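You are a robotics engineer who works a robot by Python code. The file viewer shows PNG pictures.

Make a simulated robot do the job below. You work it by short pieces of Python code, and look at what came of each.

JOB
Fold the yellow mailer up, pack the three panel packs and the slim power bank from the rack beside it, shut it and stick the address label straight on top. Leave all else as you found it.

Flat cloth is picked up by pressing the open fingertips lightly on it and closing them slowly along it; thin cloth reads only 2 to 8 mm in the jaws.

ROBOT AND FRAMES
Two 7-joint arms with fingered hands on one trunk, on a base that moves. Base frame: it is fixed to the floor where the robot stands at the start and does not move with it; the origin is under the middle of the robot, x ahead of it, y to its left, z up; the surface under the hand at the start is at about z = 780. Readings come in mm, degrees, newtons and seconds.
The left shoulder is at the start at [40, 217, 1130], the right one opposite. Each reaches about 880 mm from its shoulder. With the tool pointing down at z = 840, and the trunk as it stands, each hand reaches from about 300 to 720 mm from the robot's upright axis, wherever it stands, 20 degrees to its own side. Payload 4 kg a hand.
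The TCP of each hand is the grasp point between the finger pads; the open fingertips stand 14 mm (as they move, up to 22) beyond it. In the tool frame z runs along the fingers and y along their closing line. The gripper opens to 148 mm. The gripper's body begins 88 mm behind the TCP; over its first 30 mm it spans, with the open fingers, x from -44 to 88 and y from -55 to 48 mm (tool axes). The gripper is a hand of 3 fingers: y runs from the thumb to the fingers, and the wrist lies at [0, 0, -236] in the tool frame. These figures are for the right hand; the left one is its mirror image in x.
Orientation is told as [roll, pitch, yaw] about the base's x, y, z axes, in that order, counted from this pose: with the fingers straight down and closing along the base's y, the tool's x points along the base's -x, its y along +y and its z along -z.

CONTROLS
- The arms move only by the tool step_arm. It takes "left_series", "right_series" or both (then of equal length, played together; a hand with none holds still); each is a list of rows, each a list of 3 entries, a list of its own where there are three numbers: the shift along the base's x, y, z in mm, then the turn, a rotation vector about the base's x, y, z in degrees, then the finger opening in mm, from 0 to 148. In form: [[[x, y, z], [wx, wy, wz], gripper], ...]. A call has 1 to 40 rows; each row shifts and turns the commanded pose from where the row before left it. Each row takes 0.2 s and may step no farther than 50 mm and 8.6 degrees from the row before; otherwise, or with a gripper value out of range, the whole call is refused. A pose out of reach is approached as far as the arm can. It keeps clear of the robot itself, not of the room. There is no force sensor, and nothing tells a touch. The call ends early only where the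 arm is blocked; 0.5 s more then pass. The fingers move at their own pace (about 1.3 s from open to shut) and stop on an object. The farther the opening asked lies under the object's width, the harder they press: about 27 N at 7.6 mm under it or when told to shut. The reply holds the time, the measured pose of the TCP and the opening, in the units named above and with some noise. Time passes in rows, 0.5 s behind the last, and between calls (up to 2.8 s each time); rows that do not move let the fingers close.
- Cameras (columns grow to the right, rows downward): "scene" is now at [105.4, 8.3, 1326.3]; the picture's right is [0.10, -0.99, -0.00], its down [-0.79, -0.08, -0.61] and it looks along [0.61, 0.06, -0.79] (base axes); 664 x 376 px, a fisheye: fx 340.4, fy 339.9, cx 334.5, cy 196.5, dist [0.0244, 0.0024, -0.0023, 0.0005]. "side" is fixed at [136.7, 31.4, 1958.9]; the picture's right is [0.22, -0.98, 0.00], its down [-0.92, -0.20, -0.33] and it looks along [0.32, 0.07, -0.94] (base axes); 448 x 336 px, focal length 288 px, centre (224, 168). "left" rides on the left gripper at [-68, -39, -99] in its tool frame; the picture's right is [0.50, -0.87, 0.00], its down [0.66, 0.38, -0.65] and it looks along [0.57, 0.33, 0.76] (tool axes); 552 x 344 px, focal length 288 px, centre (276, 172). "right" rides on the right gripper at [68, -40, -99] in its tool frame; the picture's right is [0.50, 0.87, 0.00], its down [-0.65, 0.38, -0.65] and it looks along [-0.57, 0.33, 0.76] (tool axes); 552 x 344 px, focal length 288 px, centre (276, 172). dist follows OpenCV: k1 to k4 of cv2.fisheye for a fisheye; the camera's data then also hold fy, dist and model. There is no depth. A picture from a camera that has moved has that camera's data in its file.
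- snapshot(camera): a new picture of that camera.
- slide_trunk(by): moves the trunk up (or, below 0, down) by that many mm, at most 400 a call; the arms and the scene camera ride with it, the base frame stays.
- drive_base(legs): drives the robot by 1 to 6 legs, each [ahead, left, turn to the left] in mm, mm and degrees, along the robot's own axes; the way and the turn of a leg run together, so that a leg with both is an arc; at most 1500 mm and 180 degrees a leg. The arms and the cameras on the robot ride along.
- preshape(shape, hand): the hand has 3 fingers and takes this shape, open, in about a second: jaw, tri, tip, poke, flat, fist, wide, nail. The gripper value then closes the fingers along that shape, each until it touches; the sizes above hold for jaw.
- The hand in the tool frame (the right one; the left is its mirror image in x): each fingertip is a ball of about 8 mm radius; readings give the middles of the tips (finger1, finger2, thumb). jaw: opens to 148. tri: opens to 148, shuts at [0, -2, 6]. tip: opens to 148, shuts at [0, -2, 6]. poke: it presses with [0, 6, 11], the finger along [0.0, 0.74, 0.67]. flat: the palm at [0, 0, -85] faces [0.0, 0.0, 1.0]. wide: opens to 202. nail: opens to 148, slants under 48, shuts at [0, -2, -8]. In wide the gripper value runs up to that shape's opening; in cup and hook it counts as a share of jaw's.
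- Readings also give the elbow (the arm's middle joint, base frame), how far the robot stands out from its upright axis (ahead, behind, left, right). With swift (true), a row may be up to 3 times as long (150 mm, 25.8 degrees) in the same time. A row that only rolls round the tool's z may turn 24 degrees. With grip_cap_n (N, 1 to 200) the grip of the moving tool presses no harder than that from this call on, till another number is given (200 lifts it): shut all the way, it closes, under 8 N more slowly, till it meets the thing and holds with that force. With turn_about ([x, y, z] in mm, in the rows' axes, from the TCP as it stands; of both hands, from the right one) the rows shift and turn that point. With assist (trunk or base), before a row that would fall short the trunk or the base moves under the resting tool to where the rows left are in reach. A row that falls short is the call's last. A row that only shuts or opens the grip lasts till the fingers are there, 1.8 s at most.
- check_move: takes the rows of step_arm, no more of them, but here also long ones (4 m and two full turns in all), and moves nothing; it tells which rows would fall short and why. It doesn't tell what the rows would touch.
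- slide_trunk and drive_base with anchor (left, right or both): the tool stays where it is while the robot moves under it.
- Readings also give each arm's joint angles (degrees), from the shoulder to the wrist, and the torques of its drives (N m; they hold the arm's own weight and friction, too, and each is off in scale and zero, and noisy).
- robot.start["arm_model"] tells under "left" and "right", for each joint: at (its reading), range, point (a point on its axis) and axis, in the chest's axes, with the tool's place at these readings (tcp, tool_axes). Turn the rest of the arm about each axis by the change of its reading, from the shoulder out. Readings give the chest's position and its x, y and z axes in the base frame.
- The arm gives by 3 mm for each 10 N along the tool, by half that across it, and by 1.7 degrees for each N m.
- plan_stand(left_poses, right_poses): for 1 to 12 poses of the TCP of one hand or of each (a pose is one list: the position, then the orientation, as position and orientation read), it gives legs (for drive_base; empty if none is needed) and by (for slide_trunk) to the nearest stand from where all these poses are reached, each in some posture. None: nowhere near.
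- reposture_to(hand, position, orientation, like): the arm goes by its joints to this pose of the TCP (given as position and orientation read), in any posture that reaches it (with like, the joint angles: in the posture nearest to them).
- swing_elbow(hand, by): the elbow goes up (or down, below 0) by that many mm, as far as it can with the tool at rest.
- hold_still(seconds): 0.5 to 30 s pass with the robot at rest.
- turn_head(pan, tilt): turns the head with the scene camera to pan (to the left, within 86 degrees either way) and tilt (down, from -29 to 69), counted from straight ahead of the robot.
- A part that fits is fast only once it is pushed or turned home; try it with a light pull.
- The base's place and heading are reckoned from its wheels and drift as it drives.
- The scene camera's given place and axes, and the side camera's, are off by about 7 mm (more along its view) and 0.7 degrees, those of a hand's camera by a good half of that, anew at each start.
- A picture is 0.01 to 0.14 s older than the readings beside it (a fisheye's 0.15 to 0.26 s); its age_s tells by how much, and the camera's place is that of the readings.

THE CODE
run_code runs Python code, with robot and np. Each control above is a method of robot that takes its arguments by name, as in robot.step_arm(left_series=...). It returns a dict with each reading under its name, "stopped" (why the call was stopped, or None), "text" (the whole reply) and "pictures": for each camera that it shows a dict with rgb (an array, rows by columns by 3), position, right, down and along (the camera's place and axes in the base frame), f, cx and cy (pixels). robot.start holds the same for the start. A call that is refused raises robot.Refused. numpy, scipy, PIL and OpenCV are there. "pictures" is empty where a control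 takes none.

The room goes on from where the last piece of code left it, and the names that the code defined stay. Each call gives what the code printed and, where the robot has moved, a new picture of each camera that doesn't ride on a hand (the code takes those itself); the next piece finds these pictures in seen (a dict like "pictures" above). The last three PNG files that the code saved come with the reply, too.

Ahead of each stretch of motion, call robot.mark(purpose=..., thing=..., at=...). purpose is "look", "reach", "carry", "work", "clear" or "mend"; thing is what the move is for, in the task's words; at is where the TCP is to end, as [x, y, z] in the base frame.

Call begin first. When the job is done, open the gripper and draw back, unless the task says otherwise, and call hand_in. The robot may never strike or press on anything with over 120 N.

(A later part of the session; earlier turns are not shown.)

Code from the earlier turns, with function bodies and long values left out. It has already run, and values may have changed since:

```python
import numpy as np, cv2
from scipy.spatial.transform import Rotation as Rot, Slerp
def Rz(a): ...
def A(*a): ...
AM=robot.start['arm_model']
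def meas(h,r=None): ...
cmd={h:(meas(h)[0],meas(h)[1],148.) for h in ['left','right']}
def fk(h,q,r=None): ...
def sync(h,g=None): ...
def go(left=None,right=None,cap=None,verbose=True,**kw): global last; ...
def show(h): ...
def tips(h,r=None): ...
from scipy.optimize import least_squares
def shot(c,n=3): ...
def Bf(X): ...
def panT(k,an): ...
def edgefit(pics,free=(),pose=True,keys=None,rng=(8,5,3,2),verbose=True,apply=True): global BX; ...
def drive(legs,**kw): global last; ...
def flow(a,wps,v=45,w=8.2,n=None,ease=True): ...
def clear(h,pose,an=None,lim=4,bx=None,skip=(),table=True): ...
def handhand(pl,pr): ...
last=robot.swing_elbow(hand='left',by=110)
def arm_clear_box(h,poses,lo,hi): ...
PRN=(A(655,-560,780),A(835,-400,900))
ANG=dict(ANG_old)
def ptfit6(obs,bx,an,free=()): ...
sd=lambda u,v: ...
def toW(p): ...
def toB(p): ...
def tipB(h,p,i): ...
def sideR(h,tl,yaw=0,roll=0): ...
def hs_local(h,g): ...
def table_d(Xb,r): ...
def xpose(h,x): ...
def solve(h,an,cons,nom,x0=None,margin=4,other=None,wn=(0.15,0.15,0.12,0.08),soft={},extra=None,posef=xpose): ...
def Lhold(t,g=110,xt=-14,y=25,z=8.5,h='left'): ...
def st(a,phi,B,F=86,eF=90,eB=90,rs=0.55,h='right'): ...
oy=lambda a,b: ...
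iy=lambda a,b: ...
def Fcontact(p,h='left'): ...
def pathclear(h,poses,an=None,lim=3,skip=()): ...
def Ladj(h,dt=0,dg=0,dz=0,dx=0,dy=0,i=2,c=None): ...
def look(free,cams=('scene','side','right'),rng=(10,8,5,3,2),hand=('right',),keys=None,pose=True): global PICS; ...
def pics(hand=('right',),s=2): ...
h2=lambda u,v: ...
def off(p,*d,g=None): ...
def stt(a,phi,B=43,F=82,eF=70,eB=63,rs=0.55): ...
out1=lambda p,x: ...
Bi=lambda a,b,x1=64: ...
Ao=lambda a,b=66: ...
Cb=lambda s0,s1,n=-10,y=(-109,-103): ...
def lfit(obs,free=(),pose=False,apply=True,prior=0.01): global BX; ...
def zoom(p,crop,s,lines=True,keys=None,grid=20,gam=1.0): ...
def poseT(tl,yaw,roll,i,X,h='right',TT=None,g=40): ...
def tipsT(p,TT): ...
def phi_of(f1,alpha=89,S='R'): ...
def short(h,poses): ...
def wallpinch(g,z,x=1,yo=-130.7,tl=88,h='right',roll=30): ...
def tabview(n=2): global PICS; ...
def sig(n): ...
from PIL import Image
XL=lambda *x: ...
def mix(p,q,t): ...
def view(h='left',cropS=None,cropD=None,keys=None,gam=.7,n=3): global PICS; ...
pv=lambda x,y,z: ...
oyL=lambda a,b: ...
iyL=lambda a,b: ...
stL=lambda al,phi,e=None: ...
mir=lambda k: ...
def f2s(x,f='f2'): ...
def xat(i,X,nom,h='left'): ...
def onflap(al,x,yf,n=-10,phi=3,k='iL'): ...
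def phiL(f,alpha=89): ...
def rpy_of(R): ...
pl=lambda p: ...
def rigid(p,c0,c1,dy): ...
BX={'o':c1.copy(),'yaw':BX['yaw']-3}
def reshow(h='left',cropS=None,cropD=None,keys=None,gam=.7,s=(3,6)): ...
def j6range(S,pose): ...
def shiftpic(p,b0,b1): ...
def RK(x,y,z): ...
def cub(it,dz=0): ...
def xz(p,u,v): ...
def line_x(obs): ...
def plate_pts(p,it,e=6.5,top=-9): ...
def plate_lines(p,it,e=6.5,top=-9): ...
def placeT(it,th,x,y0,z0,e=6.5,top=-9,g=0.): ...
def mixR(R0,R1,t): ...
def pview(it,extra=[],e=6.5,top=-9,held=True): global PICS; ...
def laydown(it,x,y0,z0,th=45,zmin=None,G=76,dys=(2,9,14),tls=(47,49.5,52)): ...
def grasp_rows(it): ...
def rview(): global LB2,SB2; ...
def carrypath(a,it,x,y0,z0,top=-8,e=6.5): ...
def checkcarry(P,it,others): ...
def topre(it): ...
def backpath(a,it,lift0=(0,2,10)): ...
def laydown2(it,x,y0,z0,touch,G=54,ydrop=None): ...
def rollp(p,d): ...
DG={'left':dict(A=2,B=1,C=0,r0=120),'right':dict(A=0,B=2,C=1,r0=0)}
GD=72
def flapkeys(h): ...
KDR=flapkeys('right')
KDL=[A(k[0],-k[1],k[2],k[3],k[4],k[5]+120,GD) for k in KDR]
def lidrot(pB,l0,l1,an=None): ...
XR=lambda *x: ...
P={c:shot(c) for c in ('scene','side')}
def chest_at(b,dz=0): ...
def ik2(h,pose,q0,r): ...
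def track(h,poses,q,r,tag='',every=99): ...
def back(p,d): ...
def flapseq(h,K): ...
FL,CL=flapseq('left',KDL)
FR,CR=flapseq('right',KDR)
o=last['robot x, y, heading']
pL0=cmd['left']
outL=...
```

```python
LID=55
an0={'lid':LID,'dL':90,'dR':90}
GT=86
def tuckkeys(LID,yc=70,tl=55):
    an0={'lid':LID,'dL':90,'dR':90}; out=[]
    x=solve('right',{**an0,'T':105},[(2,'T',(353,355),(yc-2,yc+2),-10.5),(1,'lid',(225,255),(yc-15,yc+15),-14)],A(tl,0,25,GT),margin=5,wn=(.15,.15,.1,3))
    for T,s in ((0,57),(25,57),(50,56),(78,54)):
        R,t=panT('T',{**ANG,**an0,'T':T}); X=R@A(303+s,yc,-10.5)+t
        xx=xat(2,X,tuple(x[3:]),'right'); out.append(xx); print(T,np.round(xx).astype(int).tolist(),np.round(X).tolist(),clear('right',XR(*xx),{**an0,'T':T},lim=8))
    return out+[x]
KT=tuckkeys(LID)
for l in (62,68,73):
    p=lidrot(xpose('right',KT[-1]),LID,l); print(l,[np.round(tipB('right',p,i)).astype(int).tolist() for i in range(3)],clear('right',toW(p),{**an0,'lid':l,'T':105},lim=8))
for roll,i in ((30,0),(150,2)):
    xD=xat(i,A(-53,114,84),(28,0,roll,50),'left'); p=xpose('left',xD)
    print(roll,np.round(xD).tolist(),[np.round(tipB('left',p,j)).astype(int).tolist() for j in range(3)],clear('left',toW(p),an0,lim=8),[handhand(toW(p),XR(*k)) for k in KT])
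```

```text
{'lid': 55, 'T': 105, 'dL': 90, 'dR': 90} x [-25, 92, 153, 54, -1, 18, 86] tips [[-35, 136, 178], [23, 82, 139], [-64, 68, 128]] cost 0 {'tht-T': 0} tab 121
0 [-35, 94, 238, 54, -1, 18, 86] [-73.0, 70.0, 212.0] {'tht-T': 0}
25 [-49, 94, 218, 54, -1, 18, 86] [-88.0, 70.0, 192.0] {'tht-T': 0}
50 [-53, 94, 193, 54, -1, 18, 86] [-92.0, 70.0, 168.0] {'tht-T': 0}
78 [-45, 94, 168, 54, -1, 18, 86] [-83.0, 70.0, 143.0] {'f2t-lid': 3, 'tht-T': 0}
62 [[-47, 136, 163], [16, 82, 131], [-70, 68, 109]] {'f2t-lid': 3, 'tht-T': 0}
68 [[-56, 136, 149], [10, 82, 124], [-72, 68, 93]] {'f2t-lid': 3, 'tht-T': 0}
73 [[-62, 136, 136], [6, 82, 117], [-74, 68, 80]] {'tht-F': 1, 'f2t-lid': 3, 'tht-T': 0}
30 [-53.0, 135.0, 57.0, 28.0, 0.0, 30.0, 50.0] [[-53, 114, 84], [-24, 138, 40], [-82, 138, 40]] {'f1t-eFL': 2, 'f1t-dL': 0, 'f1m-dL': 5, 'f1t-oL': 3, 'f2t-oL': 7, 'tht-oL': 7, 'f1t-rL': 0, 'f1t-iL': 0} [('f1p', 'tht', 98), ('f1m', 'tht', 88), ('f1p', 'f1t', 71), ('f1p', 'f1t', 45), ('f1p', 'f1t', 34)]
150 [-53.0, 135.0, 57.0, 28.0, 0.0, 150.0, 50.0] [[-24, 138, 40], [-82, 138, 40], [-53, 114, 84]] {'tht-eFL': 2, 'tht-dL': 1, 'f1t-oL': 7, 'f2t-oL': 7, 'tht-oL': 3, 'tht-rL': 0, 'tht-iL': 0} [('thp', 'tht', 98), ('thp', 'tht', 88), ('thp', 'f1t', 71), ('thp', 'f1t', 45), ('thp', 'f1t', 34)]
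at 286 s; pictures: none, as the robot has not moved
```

```python
TK=[XR(*x) for x in KT]; TC=[toW(lidrot(xpose('right',KT[-1]),LID,l)) for l in (61,67,73)]
preR=toW((A(110,-215,235),sideR('right',45,20,6),GD))
for b,dz in [((15,-5,-6.6),0),((0,-5,-6.6),50),((15,-5,-6.6),100)]:
    print('stand',b,dz)
    qL=track('left',outL,last['left_joint angles'],last,'out')
    rs=[chest_at(A(*o)+(A(*b)-A(*o))*t,dz*t) for t in np.linspace(0,1,9)[1:]]
    qL=track('left',[outL[-1]]*8,qL,rs,'drive'); r=rs[-1]
    qL=track('left',flow(outL[-1],[FL[0]]),qL,r,'k0'); qL=track('left',flow(FL[0],FL[1:]),qL,r,'k4'); qL=track('left',CL,qL,r,'close')
    for roll,i in ((30,0),(150,2)):
        xD=xat(i,A(-53,114,84),(28,0,roll,50),'left'); track('left',flow(CL[-1],[XL(*xD)]),qL,r,'door%d'%roll)
    qR=track('right',[preR]*3,[100,45,-90,75,-74,105,-130],r,'pre')
    qR=track('right',flow(preR,[FR[0]]),qR,r,'k0'); qR=track('right',flow(FR[0],FR[1:]),qR,r,'k4'); qR=track('right',CR,qR,r,'close')
    qR=track('right',flow(CR[-1],[TK[0]]),qR,r,'t0'); qR=track('right',flow(TK[0],TK[1:]),qR,r,'t4'); qR=track('right',TC,qR,r,'tc')
```

```text
stand (15, -5, -6.6) 0
  left out 4 [103, 2, -83, 79, -76, 71, -87] err 0 step 9 elb [468, 510, 1117]
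  left drive 7 [103, 52, -84, 98, -72, 95, -119] err 0 step 7 elb [351, 443, 1089]
  left k0 2 [101, 33, -90, 65, -74, 109, -136] err 0 step 13 elb [414, 343, 1088]
  left k4 8 [78, 47, -70, 84, -48, 86, -126] err 0 step 12 elb [374, 418, 984]
  left close 7 [61, 66, -62, 125, -59, 48, -154] err 0 step 6 elb [273, 507, 957]
  left door30 4 [42, 63, -44, 132, -90, 60, -170] err 33 step 35 elb [253, 504, 908]
  left door150 10 [69, 70, -81, 125, -63, 47, -74] err 0 step 8 elb [260, 519, 979]
  right pre 2 [116, 57, -97, 124, -90, 58, -170] err 228 step 49 elb [202, -538, 1120]
  right k0 2 [113, 47, -104, 121, -90, 46, -170] err 216 step 4 elb [256, -500, 1126]
  right k4 8 [58, 46, -35, 124, -90, 62, -170] err 170 step 12 elb [242, -501, 905]
  right close 7 [122, 61, -141, 125, -162, -35, -128] err 158 step 89 elb [172, -556, 1108]
  right t0 9 [158, 1, -145, 111, -139, -41, -23] err 0 step 17 elb [193, -235, 1356]
  right t4 2 [146, 2, -144, 116, -142, -24, -36] err 0 step 8 elb [255, -245, 1317]
  right tc 2 [140, 5, -134, 133, -160, 19, -50] err 0 step 15 elb [280, -265, 1294]
stand (0, -5, -6.6) 50
  left out 4 [103, 2, -83, 79, -76, 71, -87] err 0 step 9 elb [468, 510, 1117]
  left drive 7 [98, 52, -86, 98, -73, 91, -122] err 0 step 7 elb [340, 442, 1117]
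  left k0 2 [96, 32, -92, 62, -74, 106, -140] err 0 step 14 elb [405, 335, 1113]
  left k4 8 [75, 44, -72, 79, -50, 88, -133] err 0 step 12 elb [363, 407, 1013]
  left close 7 [55, 63, -64, 120, -59, 48, -163] err 0 step 7 elb [260, 499, 982]
  left door30 4 [51, 65, -65, 130, -90, 47, -170] err 47 step 36 elb [247, 505, 976]
  left door150 10 [64, 67, -83, 119, -61, 46, -82] err 0 step 8 elb [255, 509, 1008]
  right pre 2 [129, 52, -129, 125, -90, 34, -170] err 223 step 71 elb [187, -520, 1217]
  right k0 2 [118, 43, -122, 120, -90, 31, -170] err 211 step 4 elb [250, -484, 1197]
  right k4 8 [62, 51, -52, 125, -90, 47, -170] err 170 step 14 elb [213, -520, 977]
  right close 7 [110, 60, -135, 120, -162, -35, -134] err 167 step 98 elb [179, -552, 1123]
  right t0 9 [151, 0, -145, 112, -140, -32, -30] err 0 step 20 elb [218, -236, 1383]
  right t4 2 [138, 2, -144, 115, -145, -17, -42] err 0 step 9 elb [280, -249, 1331]
  right tc 2 [129, 6, -134, 131, -162, 27, -60] err 0 step 15 elb [311, -274, 1290]
stand (15, -5, -6.6) 100
  left out 4 [103, 2, -83, 79, -76, 71, -87] err 0 step 9 elb [468, 510, 1117]
  left drive 7 [93, 54, -87, 103, -74, 84, -120] err 0 step 8 elb [348, 453, 1143]
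  left k0 2 [91, 35, -92, 69, -73, 98, -136] err 0 step 13 elb [415, 352, 1136]
  left k4 8 [69, 46, -73, 81, -49, 85, -137] err 0 step 12 elb [367, 414, 1039]
  left close 7 [48, 63, -65, 119, -59, 45, -169] err 0 step 7 elb [262, 499, 1012]
  left door30 4 [59, 66, -86, 129, -90, 32, -170] err 50 step 27 elb [268, 506, 1040]
  left door150 10 [58, 66, -86, 118, -60, 41, -88] err 0 step 8 elb [265, 507, 1038]
  right pre 2 [133, 47, -145, 127, -92, 20, -170] err 207 step 85 elb [211, -504, 1286]
  right k0 2 [121, 39, -136, 122, -90, 17, -170] err 196 step 5 elb [274, -469, 1259]
  right k4 8 [71, 56, -75, 128, -90, 29, -170] err 173 step 15 elb [216, -536, 1058]
  right close 7 [102, 60, -137, 120, -158, -33, -146] err 163 step 82 elb [200, -552, 1147]
  right t0 9 [146, 0, -145, 118, -132, -22, -47] err 0 step 27 elb [257, -233, 1416]
  right t4 2 [130, 3, -142, 119, -138, -6, -58] err 0 step 10 elb [325, -259, 1344]
  right tc 2 [114, 9, -128, 133, -162, 42, -77] err 0 step 17 elb [366, -301, 1258]
at 286 s; pictures: none, as the robot has not moved
```

```python
for b,dz in [((15,-5,-6.6),0),((0,-5,-6.6),0),((0,-5,-6.6),100)]:
    print('stand',b,dz); r=chest_at(b,dz)
    qR=track('right',[preR]*3,[100,45,-90,75,-74,105,104],r,'pre'); qpre=qR.copy()
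    qR=track('right',flow(preR,[FR[0]]),qR,r,'k0'); qR=track('right',flow(FR[0],FR[1:]),qR,r,'k4'); qR=track('right',CR,qR,r,'close')
    qR=track('right',flow(CR[-1],[TK[0]]),qR,r,'t0'); qR=track('right',flow(TK[0],TK[1:]),qR,r,'t4'); qR=track('right',TC,qR,r,'tc')
    q0=A(*last['right_joint angles'])
    if dz==0 and b[0]==0:
      for t in np.linspace(0,1,11):
        p,R,pts=fk('right',q0+(qpre-q0)*t,r); print(round(t,1),p.round(),R[:,2].round(2),'elb',pts[3].round(),arm_clear_box('right',[(p,R,70)],*PRN),clear('right',(p,R,70),lim=40))
```

```text
stand (15, -5, -6.6) 0
  right pre 2 [109, 42, -96, 60, -79, 124, 92] err 0 step 19 elb [285, -477, 1117]
  right k0 2 [101, 34, -91, 65, -74, 109, 104] err 0 step 6 elb [323, -442, 1087]
  right k4 8 [79, 48, -71, 85, -48, 86, 114] err 0 step 12 elb [266, -506, 984]
  right close 7 [62, 68, -63, 125, -58, 48, 85] err 0 step 6 elb [147, -569, 959]
  right t0 9 [148, 11, -130, 111, -15, 36, 170] err 0 step 48 elb [232, -300, 1325]
  right t4 2 [140, 9, -135, 116, -11, 21, 168] err 0 step 8 elb [276, -289, 1293]
  right tc 2 [145, 0, -139, 133, 0, -17, 170] err 0 step 13 elb [262, -234, 1312]
stand (0, -5, -6.6) 0
  right pre 2 [109, 38, -97, 54, -79, 126, 87] err 0 step 21 elb [283, -462, 1120]
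  right k0 2 [101, 32, -92, 59, -75, 112, 100] err 0 step 6 elb [318, -427, 1090]
  right k4 8 [80, 46, -71, 80, -49, 88, 112] err 0 step 13 elb [262, -496, 986]
  right close 7 [62, 65, -63, 122, -58, 50, 84] err 0 step 7 elb [143, -564, 955]
  right t0 9 [146, 11, -130, 108, -17, 38, 170] err 0 step 40 elb [228, -300, 1317]
  right t4 2 [139, 9, -134, 113, -14, 24, 168] err 0 step 8 elb [269, -290, 1285]
  right tc 2 [144, 0, -140, 130, -2, -14, 170] err 0 step 13 elb [252, -237, 1307]
0.0 [ 319. -669.  918.] [-0.  0. -1.] elb [  62. -587. 1081.] ('f2m', 303) {}
0.1 [ 403. -704.  945.] [ 0.26 -0.2  -0.94] elb [  84. -581. 1094.] ('f1m', 254) {}
0.2 [ 491. -739. 1006.] [ 0.53 -0.42 -0.74] elb [ 106. -574. 1105.] ('f1m', 211) {}
0.3 [ 572. -743. 1096.] [ 0.76 -0.52 -0.39] elb [ 129. -565. 1114.] ('cam', 227) {}
0.4 [ 634. -693. 1191.] [ 0.92 -0.39 -0.02] elb [ 152. -554. 1121.] ('cam', 227) {}
0.5 [ 671. -594. 1254.] [ 0.97 -0.07  0.23] elb [ 175. -543. 1126.] ('cam', 246) {}
0.6 [ 679. -472. 1261.] [0.9  0.35 0.25] elb [ 198. -529. 1129.] ('cam', 247) {}
0.7 [ 659. -365. 1213.] [0.72 0.7  0.06] elb [ 220. -514. 1129.] ('cam', 228) {}
0.8 [ 618. -301. 1136.] [ 0.45  0.86 -0.26] elb [ 242. -498. 1128.] ('thp', 192) {}
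0.9 [ 566. -280. 1062.] [ 0.13  0.83 -0.55] elb [ 263. -480. 1125.] ('thp', 166) {}
1.0 [ 516. -284. 1017.] [-0.16  0.69 -0.71] elb [ 283. -462. 1120.] ('f2m', 176) {}
stand (0, -5, -6.6) 100
  right pre 2 [98, 42, -95, 62, -77, 113, 92] err 0 step 13 elb [278, -482, 1165]
  right k0 2 [92, 33, -92, 63, -74, 101, 100] err 0 step 4 elb [317, -438, 1134]
  right k4 8 [70, 44, -73, 77, -51, 88, 102] err 0 step 12 elb [257, -490, 1038]
  right close 7 [48, 63, -64, 117, -59, 47, 70] err 0 step 7 elb [133, -554, 1008]
  right t0 9 [62, 1, -35, 114, -162, 145, 170] err 10 step 29 elb [352, -253, 979]
  right t4 2 [52, 5, -39, 114, -162, 134, 170] err 18 step 5 elb [315, -271, 918]
  right tc 2 [45, 12, -46, 125, -162, 116, 170] err 40 step 7 elb [282, -313, 888]
at 286 s; pictures: none, as the robot has not moved
```

```python
DG['right']=dict(DG['left']); KDR=[x*A(1,-1,1,1,1,1,1) for x in KDL]
FR,CR=flapseq('right',KDR)
def tuckkeys(LID,yc=70,tl=55,yaw=0):
    an0={'lid':LID,'dL':90,'dR':90}; out=[]
    x=solve('right',{**an0,'T':105},[(1,'T',(353,355),(yc-2,yc+2),-10.5),(0,'lid',(225,255),(yc-15,yc+15),-13)],A(tl,yaw,140,GT),margin=5,wn=(.15,.15,.1,3))
    for T,s in ((0,57),(25,57),(50,56),(78,54)):
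        R,t=panT('T',{**ANG,**an0,'T':T}); X=R@A(303+s,yc,-10.5)+t
        xx=xat(1,X,tuple(x[3:]),'right'); out.append(xx); print(T,np.round(xx).astype(int).tolist(),np.round(X).tolist(),clear('right',XR(*xx),{**an0,'T':T},lim=8))
    return out+[x]
preR=toW((A(110,-215,235),sideR('right',45,20,126),GD))
for yc,tl in ((70,55),(55,48)):
  KT=tuckkeys(LID,yc,tl)
  TK=[XR(*x) for x in KT]; TC=[toW(lidrot(xpose('right',KT[-1]),LID,l)) for l in (61,67,73)]
  for b,dz in [((15,-5,-6.6),0),((0,20,-6.6),0),((0,-5,-6.6),100)]:
    print('stand',b,dz); r=chest_at(b,dz)
    qR=track('right',[preR]*3,[100,45,-90,75,-74,105,-136],r,'pre'); qpre=qR.copy()
    qR=track('right',flow(preR,FR),qR,r,'k4'); qR=track('right',CR,qR,r,'close')
    qR=track('right',flow(CR[-1],[TK[0]]),qR,r,'t0'); qR=track('right',flow(TK[0],TK[1:]),qR,r,'t4'); qR=track('right',TC,qR,r,'tc')
```

```text
{'lid': 55, 'T': 105, 'dL': 90, 'dR': 90} x [-26, 94, 152, 55, 0, 139, 86] tips [[23, 84, 137], [-64, 69, 127], [-36, 138, 176]] cost 0 {'f2t-T': 0} tab 121
0 [-35, 94, 237, 55, 0, 139, 86] [-73.0, 70.0, 212.0] {'f2t-T': 0, 'f2m-T': 7}
25 [-49, 94, 217, 55, 0, 139, 86] [-88.0, 70.0, 192.0] {'f2t-T': 0}
50 [-53, 94, 193, 55, 0, 139, 86] [-92.0, 70.0, 168.0] {'f2t-T': 0}
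78 [-44, 94, 167, 55, 0, 139, 86] [-83.0, 70.0, 143.0] {'f1t-lid': 2, 'f2t-T': 0}
stand (15, -5, -6.6) 0
  right pre 2 [109, 42, -96, 60, -79, 124, -148] err 0 step 19 elb [285, -477, 1117]
  right k4 10 [79, 48, -71, 85, -48, 86, -126] err 0 step 13 elb [266, -506, 984]
  right close 7 [62, 68, -63, 125, -58, 48, -155] err 0 step 6 elb [146, -569, 959]
  right t0 9 [109, 21, -78, 110, -91, 77, -29] err 0 step 22 elb [350, -364, 1148]
  right t4 2 [101, 22, -84, 115, -99, 70, -25] err 0 step 6 elb [362, -371, 1096]
  right tc 2 [101, 20, -90, 132, -130, 71, -6] err 0 step 12 elb [366, -363, 1093]
stand (0, 20, -6.6) 0
  right pre 2 [110, 38, -101, 49, -82, 132, -160] err 0 step 27 elb [282, -436, 1124]
  right k4 10 [81, 47, -73, 77, -49, 93, -132] err 0 step 13 elb [255, -478, 992]
  right close 7 [63, 68, -64, 120, -54, 53, -163] err 0 step 7 elb [128, -546, 964]
  right t0 9 [111, 24, -82, 108, -86, 76, -35] err 0 step 21 elb [322, -360, 1154]
  right t4 2 [103, 25, -87, 113, -94, 68, -31] err 0 step 6 elb [335, -367, 1104]
  right tc 2 [102, 25, -92, 131, -126, 66, -9] err 0 step 12 elb [337, -366, 1098]
stand (0, -5, -6.6) 100
  right pre 2 [98, 42, -95, 62, -77, 113, -148] err 0 step 13 elb [278, -482, 1165]
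  right k4 10 [70, 44, -73, 77, -51, 88, -138] err 0 step 13 elb [257, -490, 1038]
  right close 7 [48, 63, -64, 117, -59, 47, -170] err 0 step 7 elb [133, -554, 1008]
  right t0 9 [92, 20, -76, 114, -109, 81, -28] err 0 step 25 elb [357, -364, 1145]
  right t4 2 [83, 21, -81, 115, -116, 74, -29] err 0 step 5 elb [353, -369, 1088]
  right tc 2 [80, 21, -89, 129, -149, 77, -15] err 0 step 12 elb [351, -365, 1067]
{'lid': 55, 'T': 105, 'dL': 90, 'dR': 90} x [-25, 75, 154, 48, 0, 140, 86] tips [[23, 67, 137], [-64, 55, 127], [-34, 117, 183]] cost 0 {'f2t-T': 0} tab 120
0 [-34, 75, 239, 48, 0, 140, 86] [-73.0, 55.0, 212.0] {'f2t-T': 0, 'f2m-T': 5}
25 [-49, 75, 219, 48, 0, 140, 86] [-88.0, 55.0, 192.0] {'f2t-T': 0}
50 [-52, 75, 195, 48, 0, 140, 86] [-92.0, 55.0, 168.0] {'f2t-T': 0}
78 [-44, 75, 169, 48, 0, 140, 86] [-83.0, 55.0, 143.0] {'f1t-lid': 3, 'f2t-T': 0}
stand (15, -5, -6.6) 0
  right pre 2 [109, 42, -96, 60, -79, 124, -148] err 0 step 19 elb [285, -477, 1117]
  right k4 10 [79, 48, -71, 85, -48, 86, -126] err 0 step 13 elb [266, -506, 984]
  right close 7 [62, 68, -63, 125, -58, 48, -155] err 0 step 6 elb [146, -569, 959]
  right t0 9 [107, 27, -78, 115, -88, 70, -27] err 0 step 20 elb [337, -402, 1131]
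  right t4 2 [99, 28, -84, 119, -97, 62, -24] err 0 step 6 elb [346, -409, 1079]
  right tc 2 [97, 28, -89, 135, -131, 64, -6] err 0 step 13 elb [349, -406, 1067]
stand (0, 20, -6.6) 0
  right pre 2 [110, 38, -101, 49, -82, 132, -160] err 0 step 27 elb [282, -436, 1124]
  right k4 10 [81, 47, -73, 77, -49, 93, -132] err 0 step 13 elb [255, -478, 992]
  right close 7 [63, 68, -64, 120, -54, 53, -163] err 0 step 7 elb [128, -546, 964]
  right t0 9 [109, 31, -82, 113, -83, 68, -34] err 0 step 19 elb [308, -396, 1137]
  right t4 2 [101, 32, -87, 117, -91, 60, -31] err 0 step 6 elb [317, -403, 1088]
  right tc 2 [98, 32, -91, 134, -126, 59, -11] err 0 step 13 elb [317, -407, 1073]
stand (0, -5, -6.6) 100
  right pre 2 [98, 42, -95, 62, -77, 113, -148] err 0 step 13 elb [278, -482, 1165]
  right k4 10 [70, 44, -73, 77, -51, 88, -138] err 0 step 13 elb [257, -490, 1038]
  right close 7 [48, 63, -64, 117, -59, 47, -170] err 0 step 7 elb [133, -554, 1008]
  right t0 9 [90, 27, -76, 118, -105, 71, -27] err 0 step 22 elb [339, -403, 1132]
  right t4 2 [81, 28, -82, 118, -113, 65, -28] err 0 step 5 elb [333, -406, 1077]
  right tc 2 [76, 28, -87, 132, -147, 68, -16] err 0 step 12 elb [326, -406, 1046]
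at 286 s; pictures: none, as the robot has not moved
```

```python
def xs(x,d,droll=0,g=None):
    y=np.array(x,float); y[:3]+=A(*d); y[5]+=droll
    if g is not None: y[6]=g
    return y
def minclear(h,poses,an=None,lim=30):
    best={}
    for j,p in enumerate(poses):
        for k,v in clear(h,p,an,lim=lim,table=False).items():
            if v<best.get(k,(99,))[0]: best[k]=(v,j)
    return sorted(best.items(),key=lambda t:t[1][0])[:6]
P0L=xs(KDL[0],(4,80,45),-12); P1L=xs(KDL[0],(0,22,10),-14)
print(clear('left',XL(*P0L),lim=40),[np.round(tipB('left',xpose('left',P0L),i)).tolist() for i in range(3)])
ap=flow(XL(*P0L),[XL(*P1L),XL(*xs(KDL[0],(0,3,1),-8)),FL[0]],v=6,w=2)
for j in range(0,len(ap),2): print(j,clear('left',ap[j],lim=10,table=False))
wp=[off(pL0,0,2,10),off(pL0,-2,8,45),toW((A(0,70,160),toB(pL0)[1],58)),toW((A(50,160,228),sideR('left',46,15,106),GD)),XL(*P0L)]
outL=flow(pL0,wp,v=40)
print(len(outL),minclear('left',flow(pL0,wp,v=8)[6:]))
print(short('left',outL)); qL=track('left',outL,last['left_joint angles'],last,'out',every=3)
b=(15,-5,-6.6); rs=[chest_at(A(*o)+(A(*b)-A(*o))*t,0) for t in np.linspace(0,1,9)[1:]]
qL=track('left',[outL[-1]]*8,qL,rs,'drive',every=2)
print([np.round(Bf(q),1).tolist() for q in tips('left')],[np.round(tipB('left',toB(outL[0]),i),1).tolist() for i in range(3)])
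```

```text
{} [[164.0, 177.0, 232.0], [118.0, 229.0, 199.0], [90.0, 183.0, 255.0]]
0 {}
2 {}
4 {}
6 {}
8 {}
10 {'f2t-dL': 9}
12 {'f2t-dL': 8, 'tht-dL': 9}
14 {'tht-lid': 7, 'tht-T': 9, 'f2t-dL': 7, 'f2m-dL': 8, 'tht-dL': 6}
16 {'tht-lid': 4, 'thm-lid': 6, 'tht-T': 5, 'thm-T': 6, 'f2t-dL': 4, 'f2m-dL': 4, 'tht-dL': 5, 'thm-dL': 8}
18 {'tht-lid': 2, 'thm-lid': 4, 'tht-T': 2, 'thm-T': 3, 'f2t-dL': 1, 'f2m-dL': 1, 'tht-dL': 3, 'thm-dL': 7}
9 [('f1t-dL', (15, 25)), ('f1t-lid', (23, 23)), ('f1m-lid', (24, 19)), ('f1m-T', (25, 19)), ('f1m-dL', (25, 19)), ('f1t-T', (25, 21))]
every row is in reach
  left out 2 [105, -10, -91, 81, -89, 57, -77] err 0 step 5 elb [451, 436, 1117]
  left out 5 [105, 0, -84, 76, -77, 72, -98] err 0 step 8 elb [465, 499, 1124]
  left out 8 [104, -6, -86, 36, -72, 103, -136] err 0 step 20 elb [458, 458, 1117]
  left drive 1 [103, 9, -86, 52, -72, 102, -134] err 0 step 10 elb [463, 463, 1114]
  left drive 3 [104, 20, -87, 59, -73, 106, -139] err 0 step 10 elb [448, 445, 1113]
  left drive 5 [105, 29, -90, 59, -75, 115, -150] err 0 step 10 elb [425, 411, 1114]
  left drive 7 [107, 36, -96, 53, -79, 127, -166] err 0 step 10 elb [400, 357, 1119]
[[32.5, -2.0, 71.4], [4.6, 37.7, 39.1], [-24.7, -1.1, 70.7]] [[31.5, 3.0, 104.6], [2.5, 41.5, 72.3], [-26.5, 3.0, 104.6]]
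at 286 s; pictures: scene, side
```

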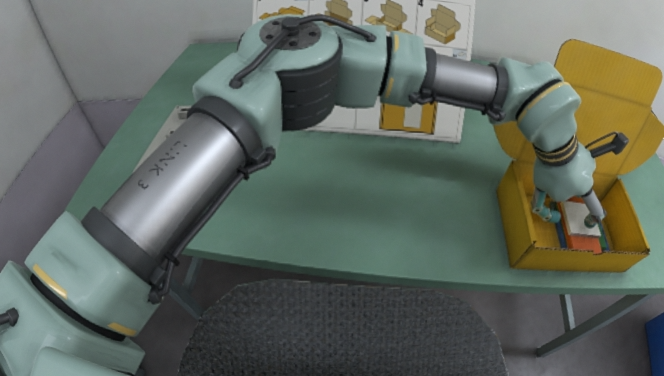

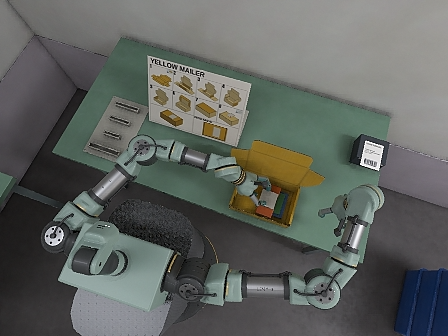

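```python
P0L=xs(KDL[0],(2,82,42),-4); P0L[4]=16; P0L[3]=42
print(clear('left',XL(*P0L),lim=40))
wp=[off(pL0,0,2,10),off(pL0,-2,8,45),toW((A(0,70,160),toB(pL0)[1],58)),toW((A(44,165,230),sideR('left',45,12,108),GD)),XL(*P0L)]
outL=flow(pL0,wp,v=36)
mc=minclear('left',flow(pL0,wp,v=8)[6:]); print(len(outL),mc)
t=short('left',outL); print(t); qL=track('left',outL,last['left_joint angles'],last,'out')
qL=track('left',[outL[-1]]*8,qL,rs,'drive')
if t.startswith('every') and mc[0][1][0]>=12 and qL[6]>-160:
    robot.mark(purpose='reach',thing='left dust flap of the mailer',at=outL[-1][0].tolist())
    if go(left=outL):
        o=last['robot x, y, heading']; d=Rz(-o[2])@A(15-o[0],-5-o[1],0); print(d)
        robot.mark(purpose='reach',thing='mailer lid (stand in front of it)',at=outL[-1][0].tolist())
        drive([[float(d[0]),float(d[1]),float(-6.6-o[2])]],anchor='left')
        print(last['text'])
```

```text
{}
10 [('f1t-dL', (18, 27))]
every row is in reach
  left out 9 [102, 0, -84, 51, -71, 89, -111] err 0 step 13 elb [469, 500, 1108]
  left drive 7 [105, 41, -92, 60, -75, 118, -145] err 0 step 8 elb [389, 385, 1105]
left t 288.2 pos [ 577.2  132.1 1013.9] err [0.1 2.5 1.9] rpy [-44.5, -20.0, -42.6] dang 0.6 gap 71.9 tips [[-38.9, 22.4, 5.6], [38.7, 21.9, 6.0], [0.4, -44.3, 5.3]] q [102.7, 1.0, -84.1, 52.3, -70.2, 89.2, -111.1]
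[ -14.65667162 -351.50769832    0.        ]
base [57.8, 344.2, -4.6] -> [14.2, -6.0, -6.5] None
left t 295.8 pos [ 578.   127.5 1013.7] err [ 0.9 -2.1  1.7] rpy [-44.6, -19.8, -42.2] dang 0.5 gap 71.9 tips [[-38.9, 22.4, 5.6], [38.7, 21.9, 6.0], [0.4, -44.3, 5.3]] q [105.2, 40.1, -91.4, 59.1, -76.4, 119.3, -146.4]
right t 295.8 pos [ 335.8 -672.8  916. ] err [-4.3 -1.  -1. ] rpy [-0.2, 0.3, -48.8] dang 0.5 gap 70.8 tips [[37.1, 20.8, 6.1], [-37.6, 21.3, 6.2], [-0.3, -43.5, 6.5]] q [130.5, 78.5, -117.1, 74.3, 141.9, -131.6, -5.0]
time_s: 295.8
left_position: [578.0, 127.5, 1013.7]
left_orientation: [-44.6, -19.8, -42.2]
left_finger_gap: 71.9
left_shape: jaw
left_fingertips: [[-38.9, 22.4, 5.6], [38.7, 21.9, 6.0], [0.4, -44.3, 5.3]]
left_joint angles: [105.2, 40.1, -91.4, 59.1, -76.4, 119.3, -146.4]
left_joint torques: [18.4, -2.08, 6.12, -0.39, 0.62, 0.29, 0.07]
left_elbow: [384.6, 381.3, 1106.1]
right_position: [335.8, -672.8, 916.0]
right_orientation: [-0.2, 0.3, -48.8]
right_finger_gap: 70.8
right_shape: jaw
right_fingertips: [[37.1, 20.8, 6.1], [-37.6, 21.3, 6.2], [-0.3, -43.5, 6.5]]
right_joint angles: [130.5, 78.5, -117.1, 74.3, 141.9, -131.6, -5.0]
right_joint torques: [7.2, -11.52, 5.92, -0.15, -0.07, -0.07, -0.07]
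right_elbow: [74.8, -585.4, 1081.4]
trunk travel left (down, up): [-200.0, 306.0]
robot x, y, heading: [14.2, -6.0, -6.5]
stands out: [653.0, 276.0, 491.0, 690.0]
chest position: [18.7, -10.6, 1029.3]
chest axes: [[0.994, -0.1097, -0.0045], [0.1097, 0.994, 0.0011], [0.0043, -0.0016, 1.0]]
head pan, tilt: [5.7, 51.9]
at 296 s; pictures: scene, side
```

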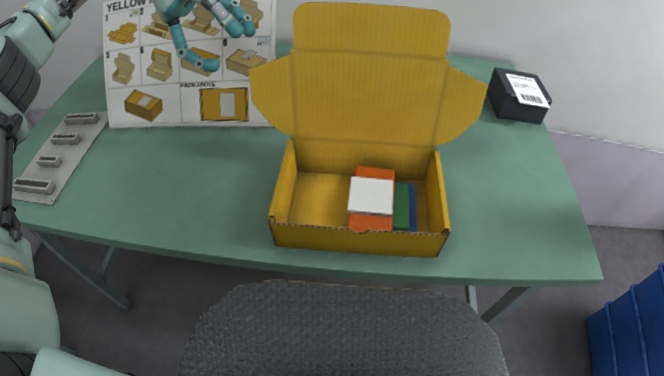

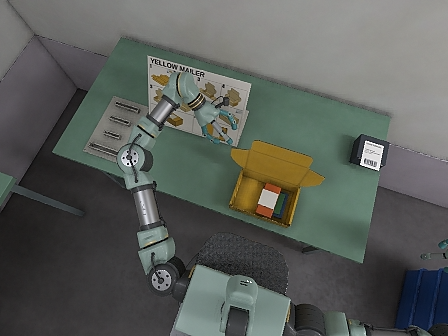

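```python
P={c:shot(c,5) for c in ('scene','side','left')}; PK=dict(P)
bx0=dict(BX); an0_=dict(ANG)
edgefit([P['scene']],free=(),apply=False)
edgefit([P['scene']],free=('lid','T'),apply=False)
edgefit([P['left']],free=(),apply=False)
edgefit([P['scene'],P['left']],free=('lid','T'),apply=True)
Image.fromarray(zoom(P['scene'],(230,0,510,270),4,True,gam=.8)).save('a.png')
Image.fromarray(zoom(P['left'],None,2,True,gam=.8)).save('b.png')
Image.fromarray(zoom(P['scene'],(470,50,570,140),10,False,gam=.6,grid=10)).save('c.png')
```

```text
fit [432.5 -59.  782. ] -7.02 {} n [271] med 1.05
fit [432.7 -60.1 782. ] -6.63 {'lid': np.float64(-2.8), 'T': np.float64(-29.6)} n [273] med 1.00
fit [435.3 -61.1 782. ] -6.47 {} n [139] med 0.90
fit [432.8 -60.  782. ] -6.82 {'lid': np.float64(-5.5), 'T': np.float64(8.8)} n [272, 138] med 1.40
at 296 s; pictures: a.png, b.png, c.png
```

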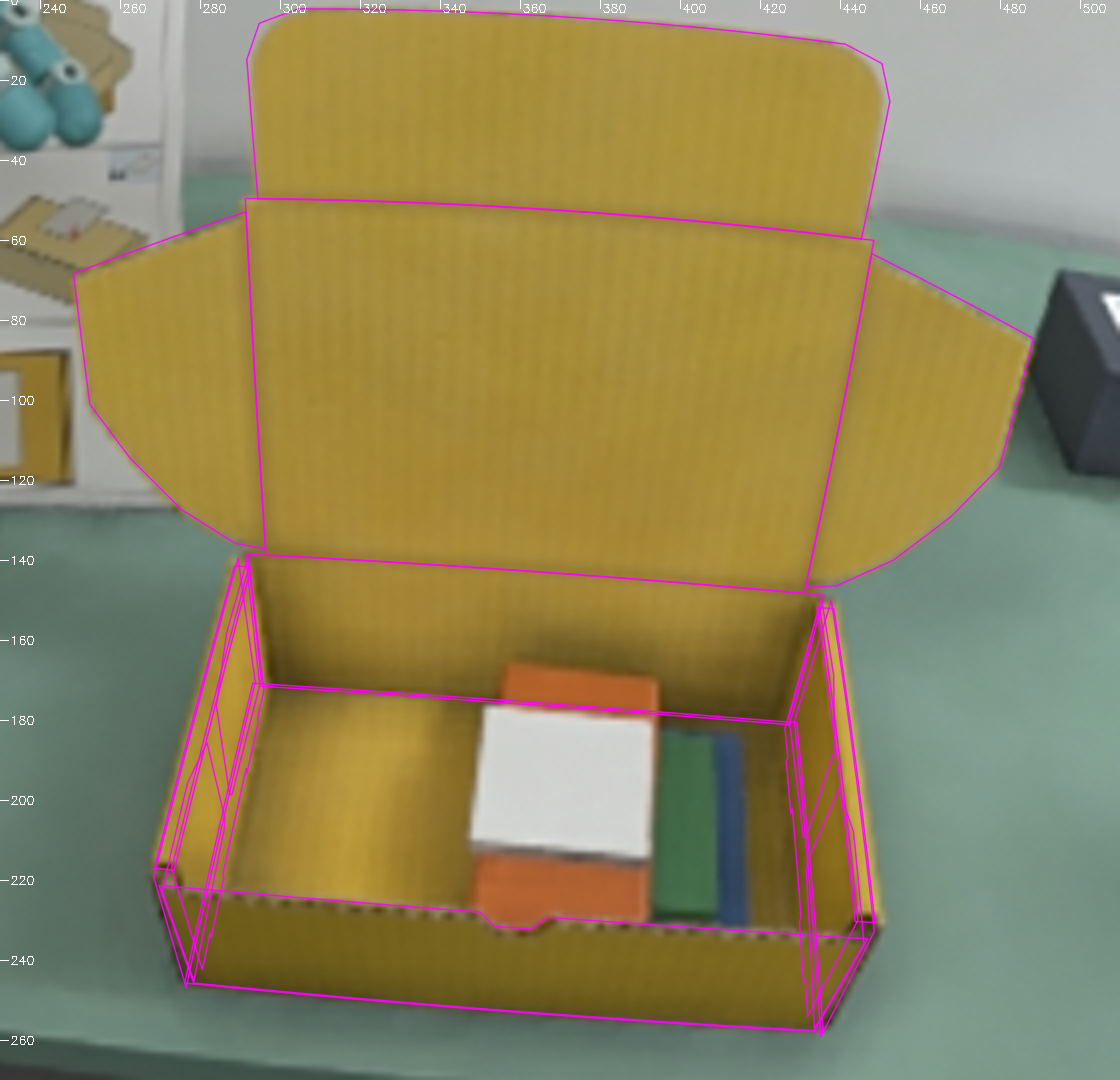

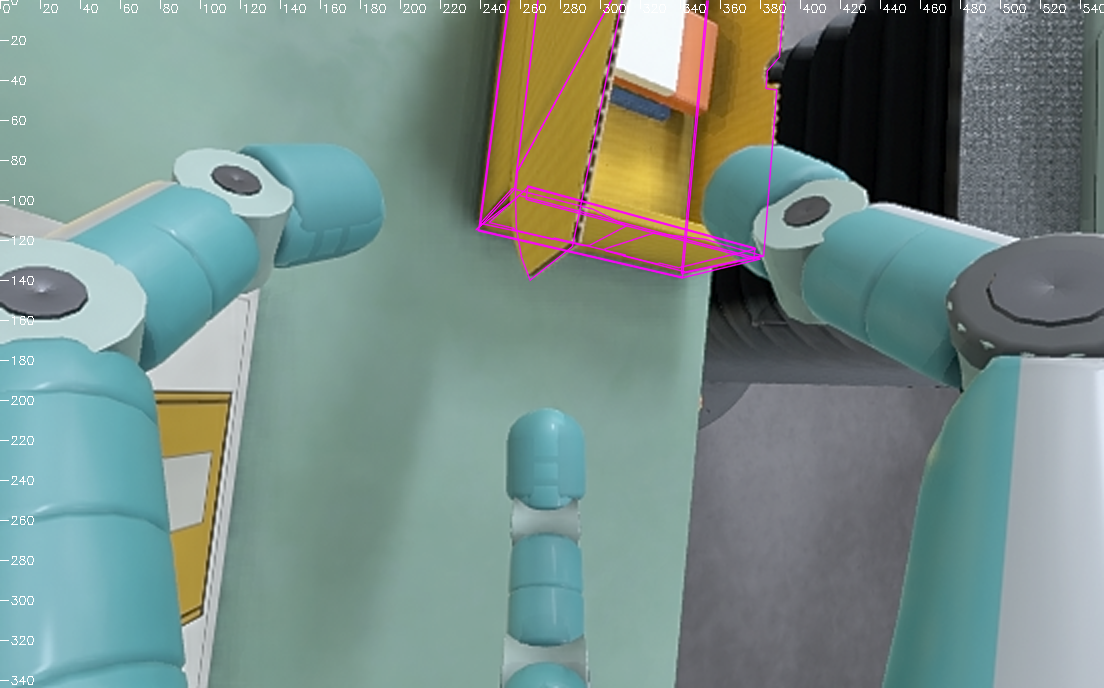

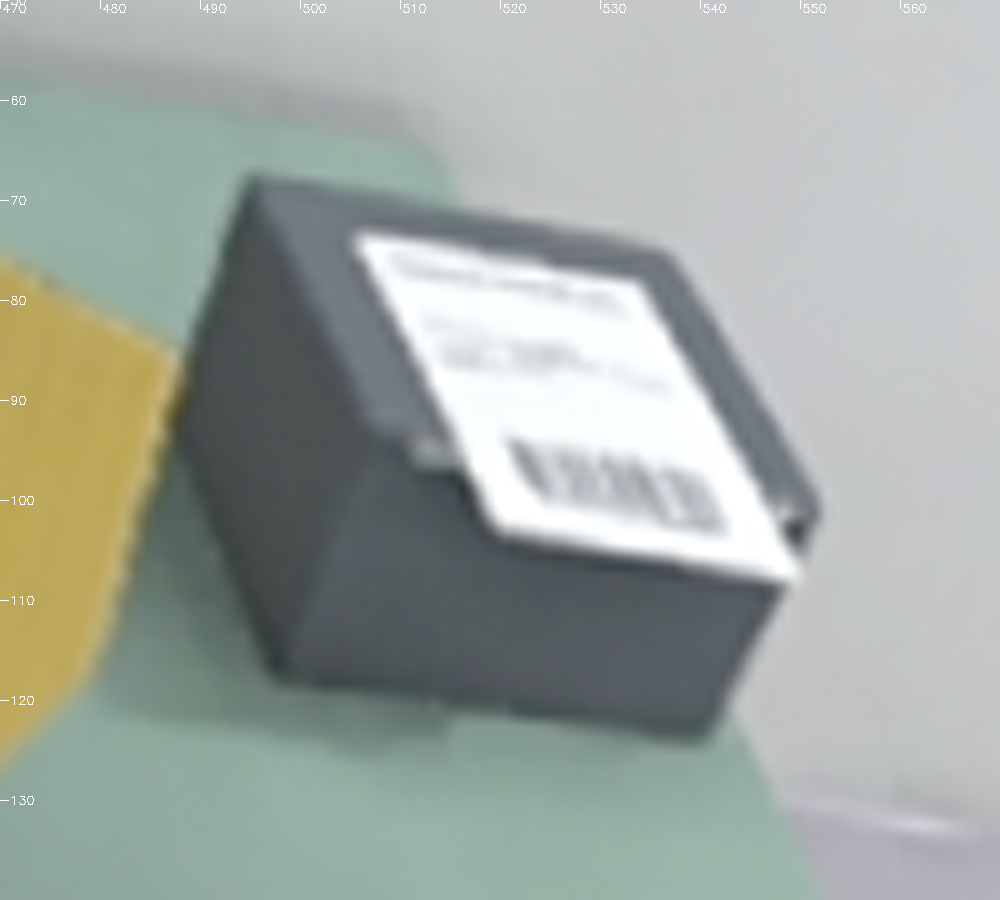

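```python
BX={'o':A(433.5,-60.3,782),'yaw':-6.75}; ANG['T']=-1.0; ANG['lid']=-4.8
sync('right'); cmd['left']=(meas('left')[0]-A(0,1.5,1),cmd['left'][1],GD)
xp=KDR[0].copy(); xp[:3]=A(122,-285,275); xp[3]=42; xp[4]=14; xp[5]=124
pp=XR(*xp); q,e,pts=ik2('right',pp,A(105,45,-92,60,-76,120,-146),last); print(q.round(),e,pp[0].round(),clear('right',pp,lim=80))
q0=A(*last['right_joint angles'])
for t in np.linspace(0,1,9):
    p,R,pts=fk('right',q0+(q-q0)*t); print(round(t,2),p.round(),arm_clear_box('right',[(p,R,70)],*PRN),clear('right',(p,R,70),lim=60))
```

```text
[ 113.   41. -103.   42.  -85.  141. -168.] 0.02606961415134396 [ 521. -358. 1057.] {}
0.0 [ 331. -674.  918.] ('f2m', 293) {}
0.12 [ 437. -730.  959.] ('f1t', 252) {}
0.25 [ 539. -778. 1059.] ('f1m', 244) {}
0.38 [ 617. -754. 1188.] ('f1p', 286) {}
0.5 [ 663. -644. 1273.] ('body', 323) {}
0.62 [ 672. -503. 1265.] ('f2p', 304) {}
0.75 [ 642. -401. 1184.] ('f2m', 229) {}
0.88 [ 581. -364. 1097.] ('f2t', 175) {}
1.0 [ 521. -358. 1057.] ('f1t', 174) {}
at 296 s; pictures: none, as the robot has not moved
```

```python
xp=A(105,-272,262,40,4,128,GD); pp=XR(*xp); q,e,pts=ik2('right',pp,A(105,45,-92,60,-76,120,-146),last); print(q.round(),e,pp[0].round(),clear('right',pp,lim=80))
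if e<1 and q[6]>-155:
    robot.mark(purpose='reach',thing='right dust flap of the mailer',at=pp[0].tolist())
    try:
        last=robot.reposture_to(hand='right',position=pp[0].tolist(),orientation=rpy_of(pp[1]).tolist(),like=q.tolist())
        cmd['right']=(pp[0],pp[1],70.); show('right'); show('left'); print(last['stopped'])
    except robot.Refused as ex: print('refused',ex)
```

```text
[ 109.   53.  -90.   65.  -75.  116. -131.] 0.00538696494919529 [ 506. -343. 1044.] {}
right t 303.5 pos [ 507.1 -342.8 1043.9] err [ 1.3 -0.  -0.1] rpy [-47.8, 16.7, -168.3] dang 0.1 gap 70.5 tips [[37.1, 20.8, 6.1], [-37.6, 21.3, 6.2], [-0.3, -43.5, 6.5]] q [108.8, 53.3, -89.8, 66.4, -75.0, 115.3, -129.7]
left t 303.5 pos [ 578.7  128.4 1013. ] err [0.7 2.4 0.3] rpy [-44.6, -19.9, -42.2] dang 0.5 gap 71.9 tips [[-38.9, 22.4, 5.6], [38.7, 21.9, 6.0], [0.4, -44.3, 5.3]] q [105.2, 40.2, -91.4, 59.4, -76.3, 119.0, -146.1]
None
at 304 s; pictures: scene, side
```

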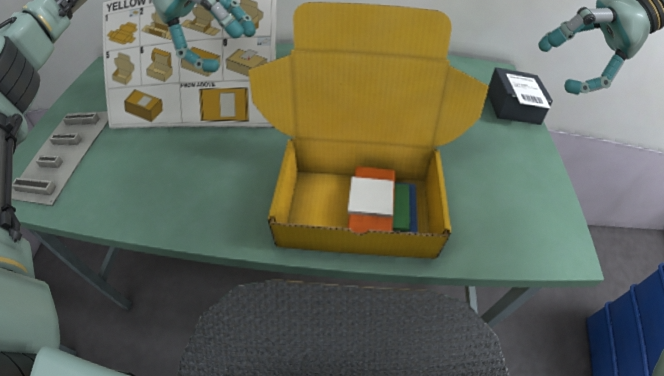

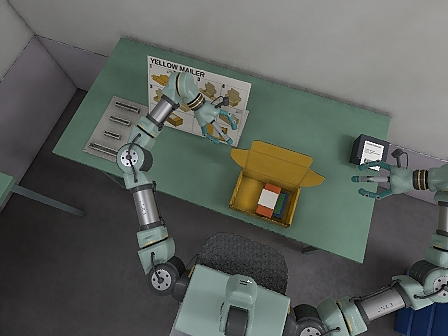

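```python
P={c:shot(c,4) for c in ('scene','right','left')}
edgefit([P['right']],free=('lid',),apply=False)
edgefit([P['left']],free=('lid',),apply=False)
edgefit([P['scene'],P['left'],P['right']],free=('lid',),apply=False)
Image.fromarray(np.vstack([zoom(P['right'],None,2,True,gam=.8),zoom(P['left'],None,2,True,gam=.8)])).save('a.png')
```

```text
fit [429.5 -64.8 782. ] -5.61 {'lid': np.float64(-12.1)} n [162] med 0.80
fit [436.  -60.8 782. ] -7.08 {'lid': np.float64(-3.5)} n [140] med 0.91
fit [432.1 -60.9 782. ] -6.58 {'lid': np.float64(-3.6)} n [275, 126, 138] med 1.31
at 304 s; pictures: a.png
```

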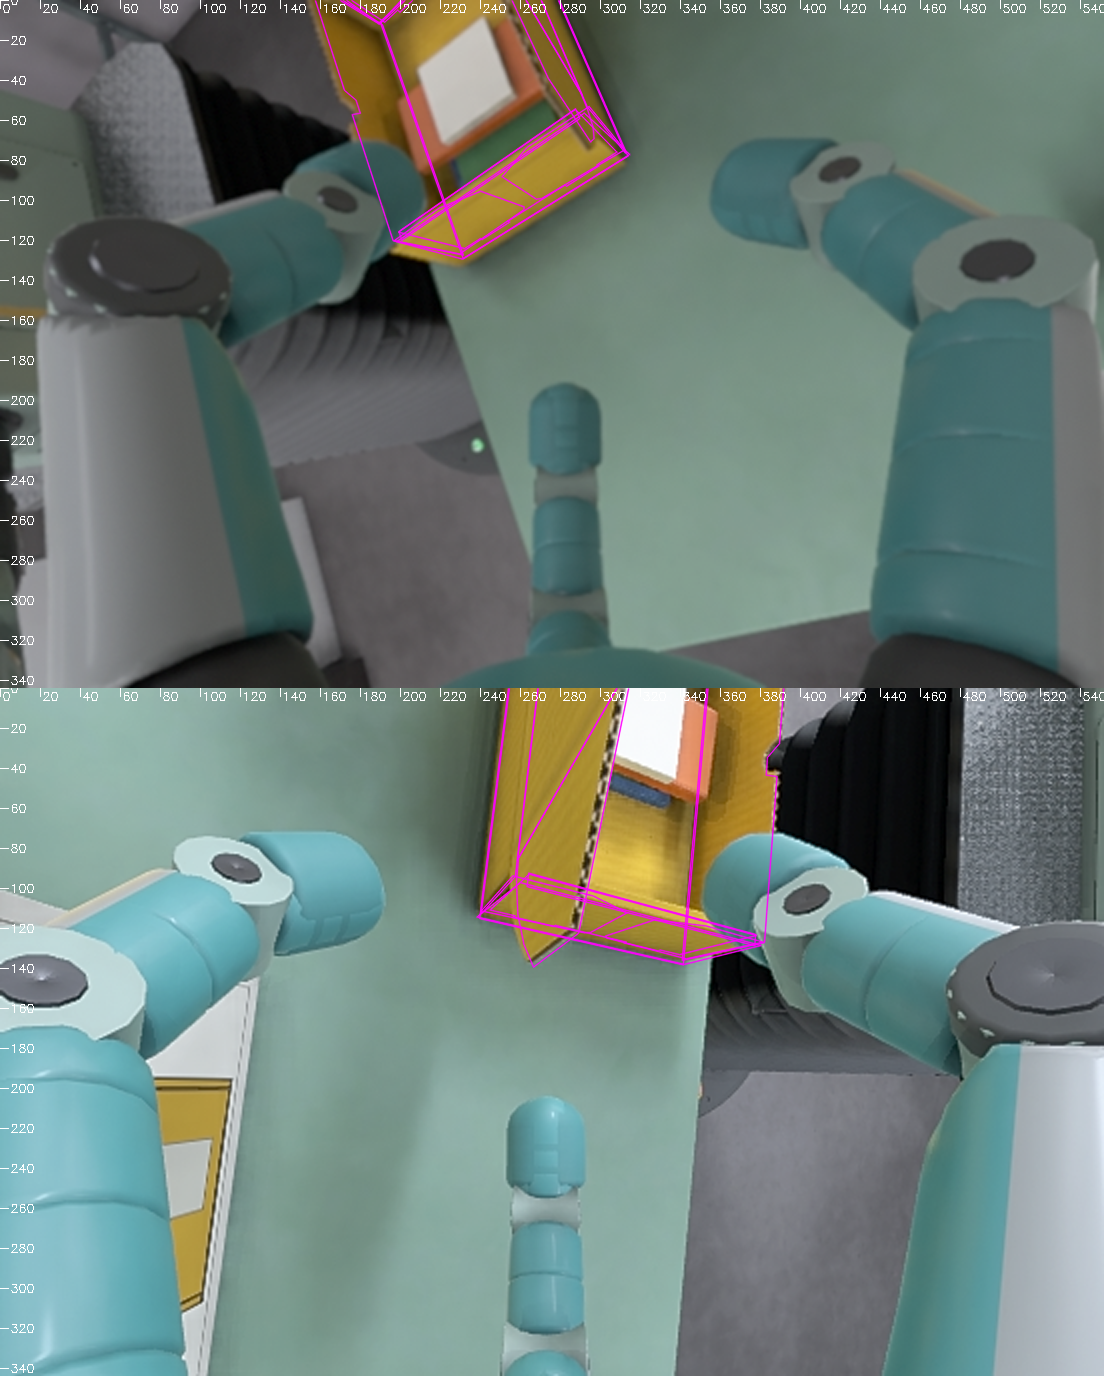

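```python
BX={'o':A(433.0,-60.8,782),'yaw':-6.7}
P1={'left':xs(KDL[0],(-1,26,12),-14),'right':xs(KDR[0],(-1,-26,12),-14)}
pl_=flow(cmd['left'],[XL(*P1['left'])],n=6)
mid=xs(KDR[0],(-2,-80,42),-8); mid[4]=16
pr_=flow(cmd['right'],[XR(*mid),XR(*P1['right'])],n=6,v=30)
print(len(pr_),minclear('left',pl_),minclear('right',flow(cmd['right'],[XR(*mid),XR(*P1['right'])],v=8)))
tl_,tr_=short('left',pl_),short('right',pr_); print(tl_,tr_)
if tl_.startswith('every') and tr_.startswith('every'):
    robot.mark(purpose='reach',thing='dust flaps of the mailer',at=pr_[-1][0].tolist())
    go(left=pl_,right=pr_)
    P={c:shot(c,3) for c in ('scene','right','left')}
    edgefit([P['right']],free=(),apply=False); edgefit([P['left']],free=(),apply=False)
    Image.fromarray(np.vstack([zoom(P['right'],None,2,True,gam=.8),zoom(P['left'],None,2,True,gam=.8)])).save('a.png')
```

```text
6 [('f2t-dL', (8, 4)), ('tht-dL', (12, 5)), ('f2m-dL', (18, 5)), ('tht-lid', (20, 5)), ('tht-T', (23, 5)), ('thm-dL', (26, 5))] [('f2t-dR', (8, 16)), ('tht-dR', (12, 17)), ('f2m-dR', (18, 17)), ('tht-lid', (20, 17)), ('tht-T', (23, 17)), ('thm-dR', (26, 17))]
every row is in reach every row is in reach
left t 306.2 pos [568.3  74.3 981.4] err [-1.6  3.6 -0.6] rpy [-39.6, -25.9, -57.2] dang 0.4 gap 71.9 tips [[-38.9, 22.4, 5.6], [38.7, 21.9, 6.0], [0.4, -44.3, 5.3]] q [101.6, 34.9, -89.6, 62.6, -76.8, 114.6, -154.1]
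right t 306.2 pos [ 537.  -219.9  981.7] err [ 1.3  0.5 -0.3] rpy [-39.4, 26.2, -136.1] dang 0.2 gap 72.0 tips [[38.5, 22.2, 5.7], [-38.0, 22.6, 5.9], [-0.4, -43.8, 5.2]] q [101.5, 36.5, -89.1, 63.6, -77.2, 114.3, -153.9]
fit [430.8 -66.6 782. ] -6.38 {} n [83] med 0.41
fit [436.8 -55.4 782. ] -6.13 {} n [131] med 0.60
at 306 s; pictures: scene, side, a.png
```

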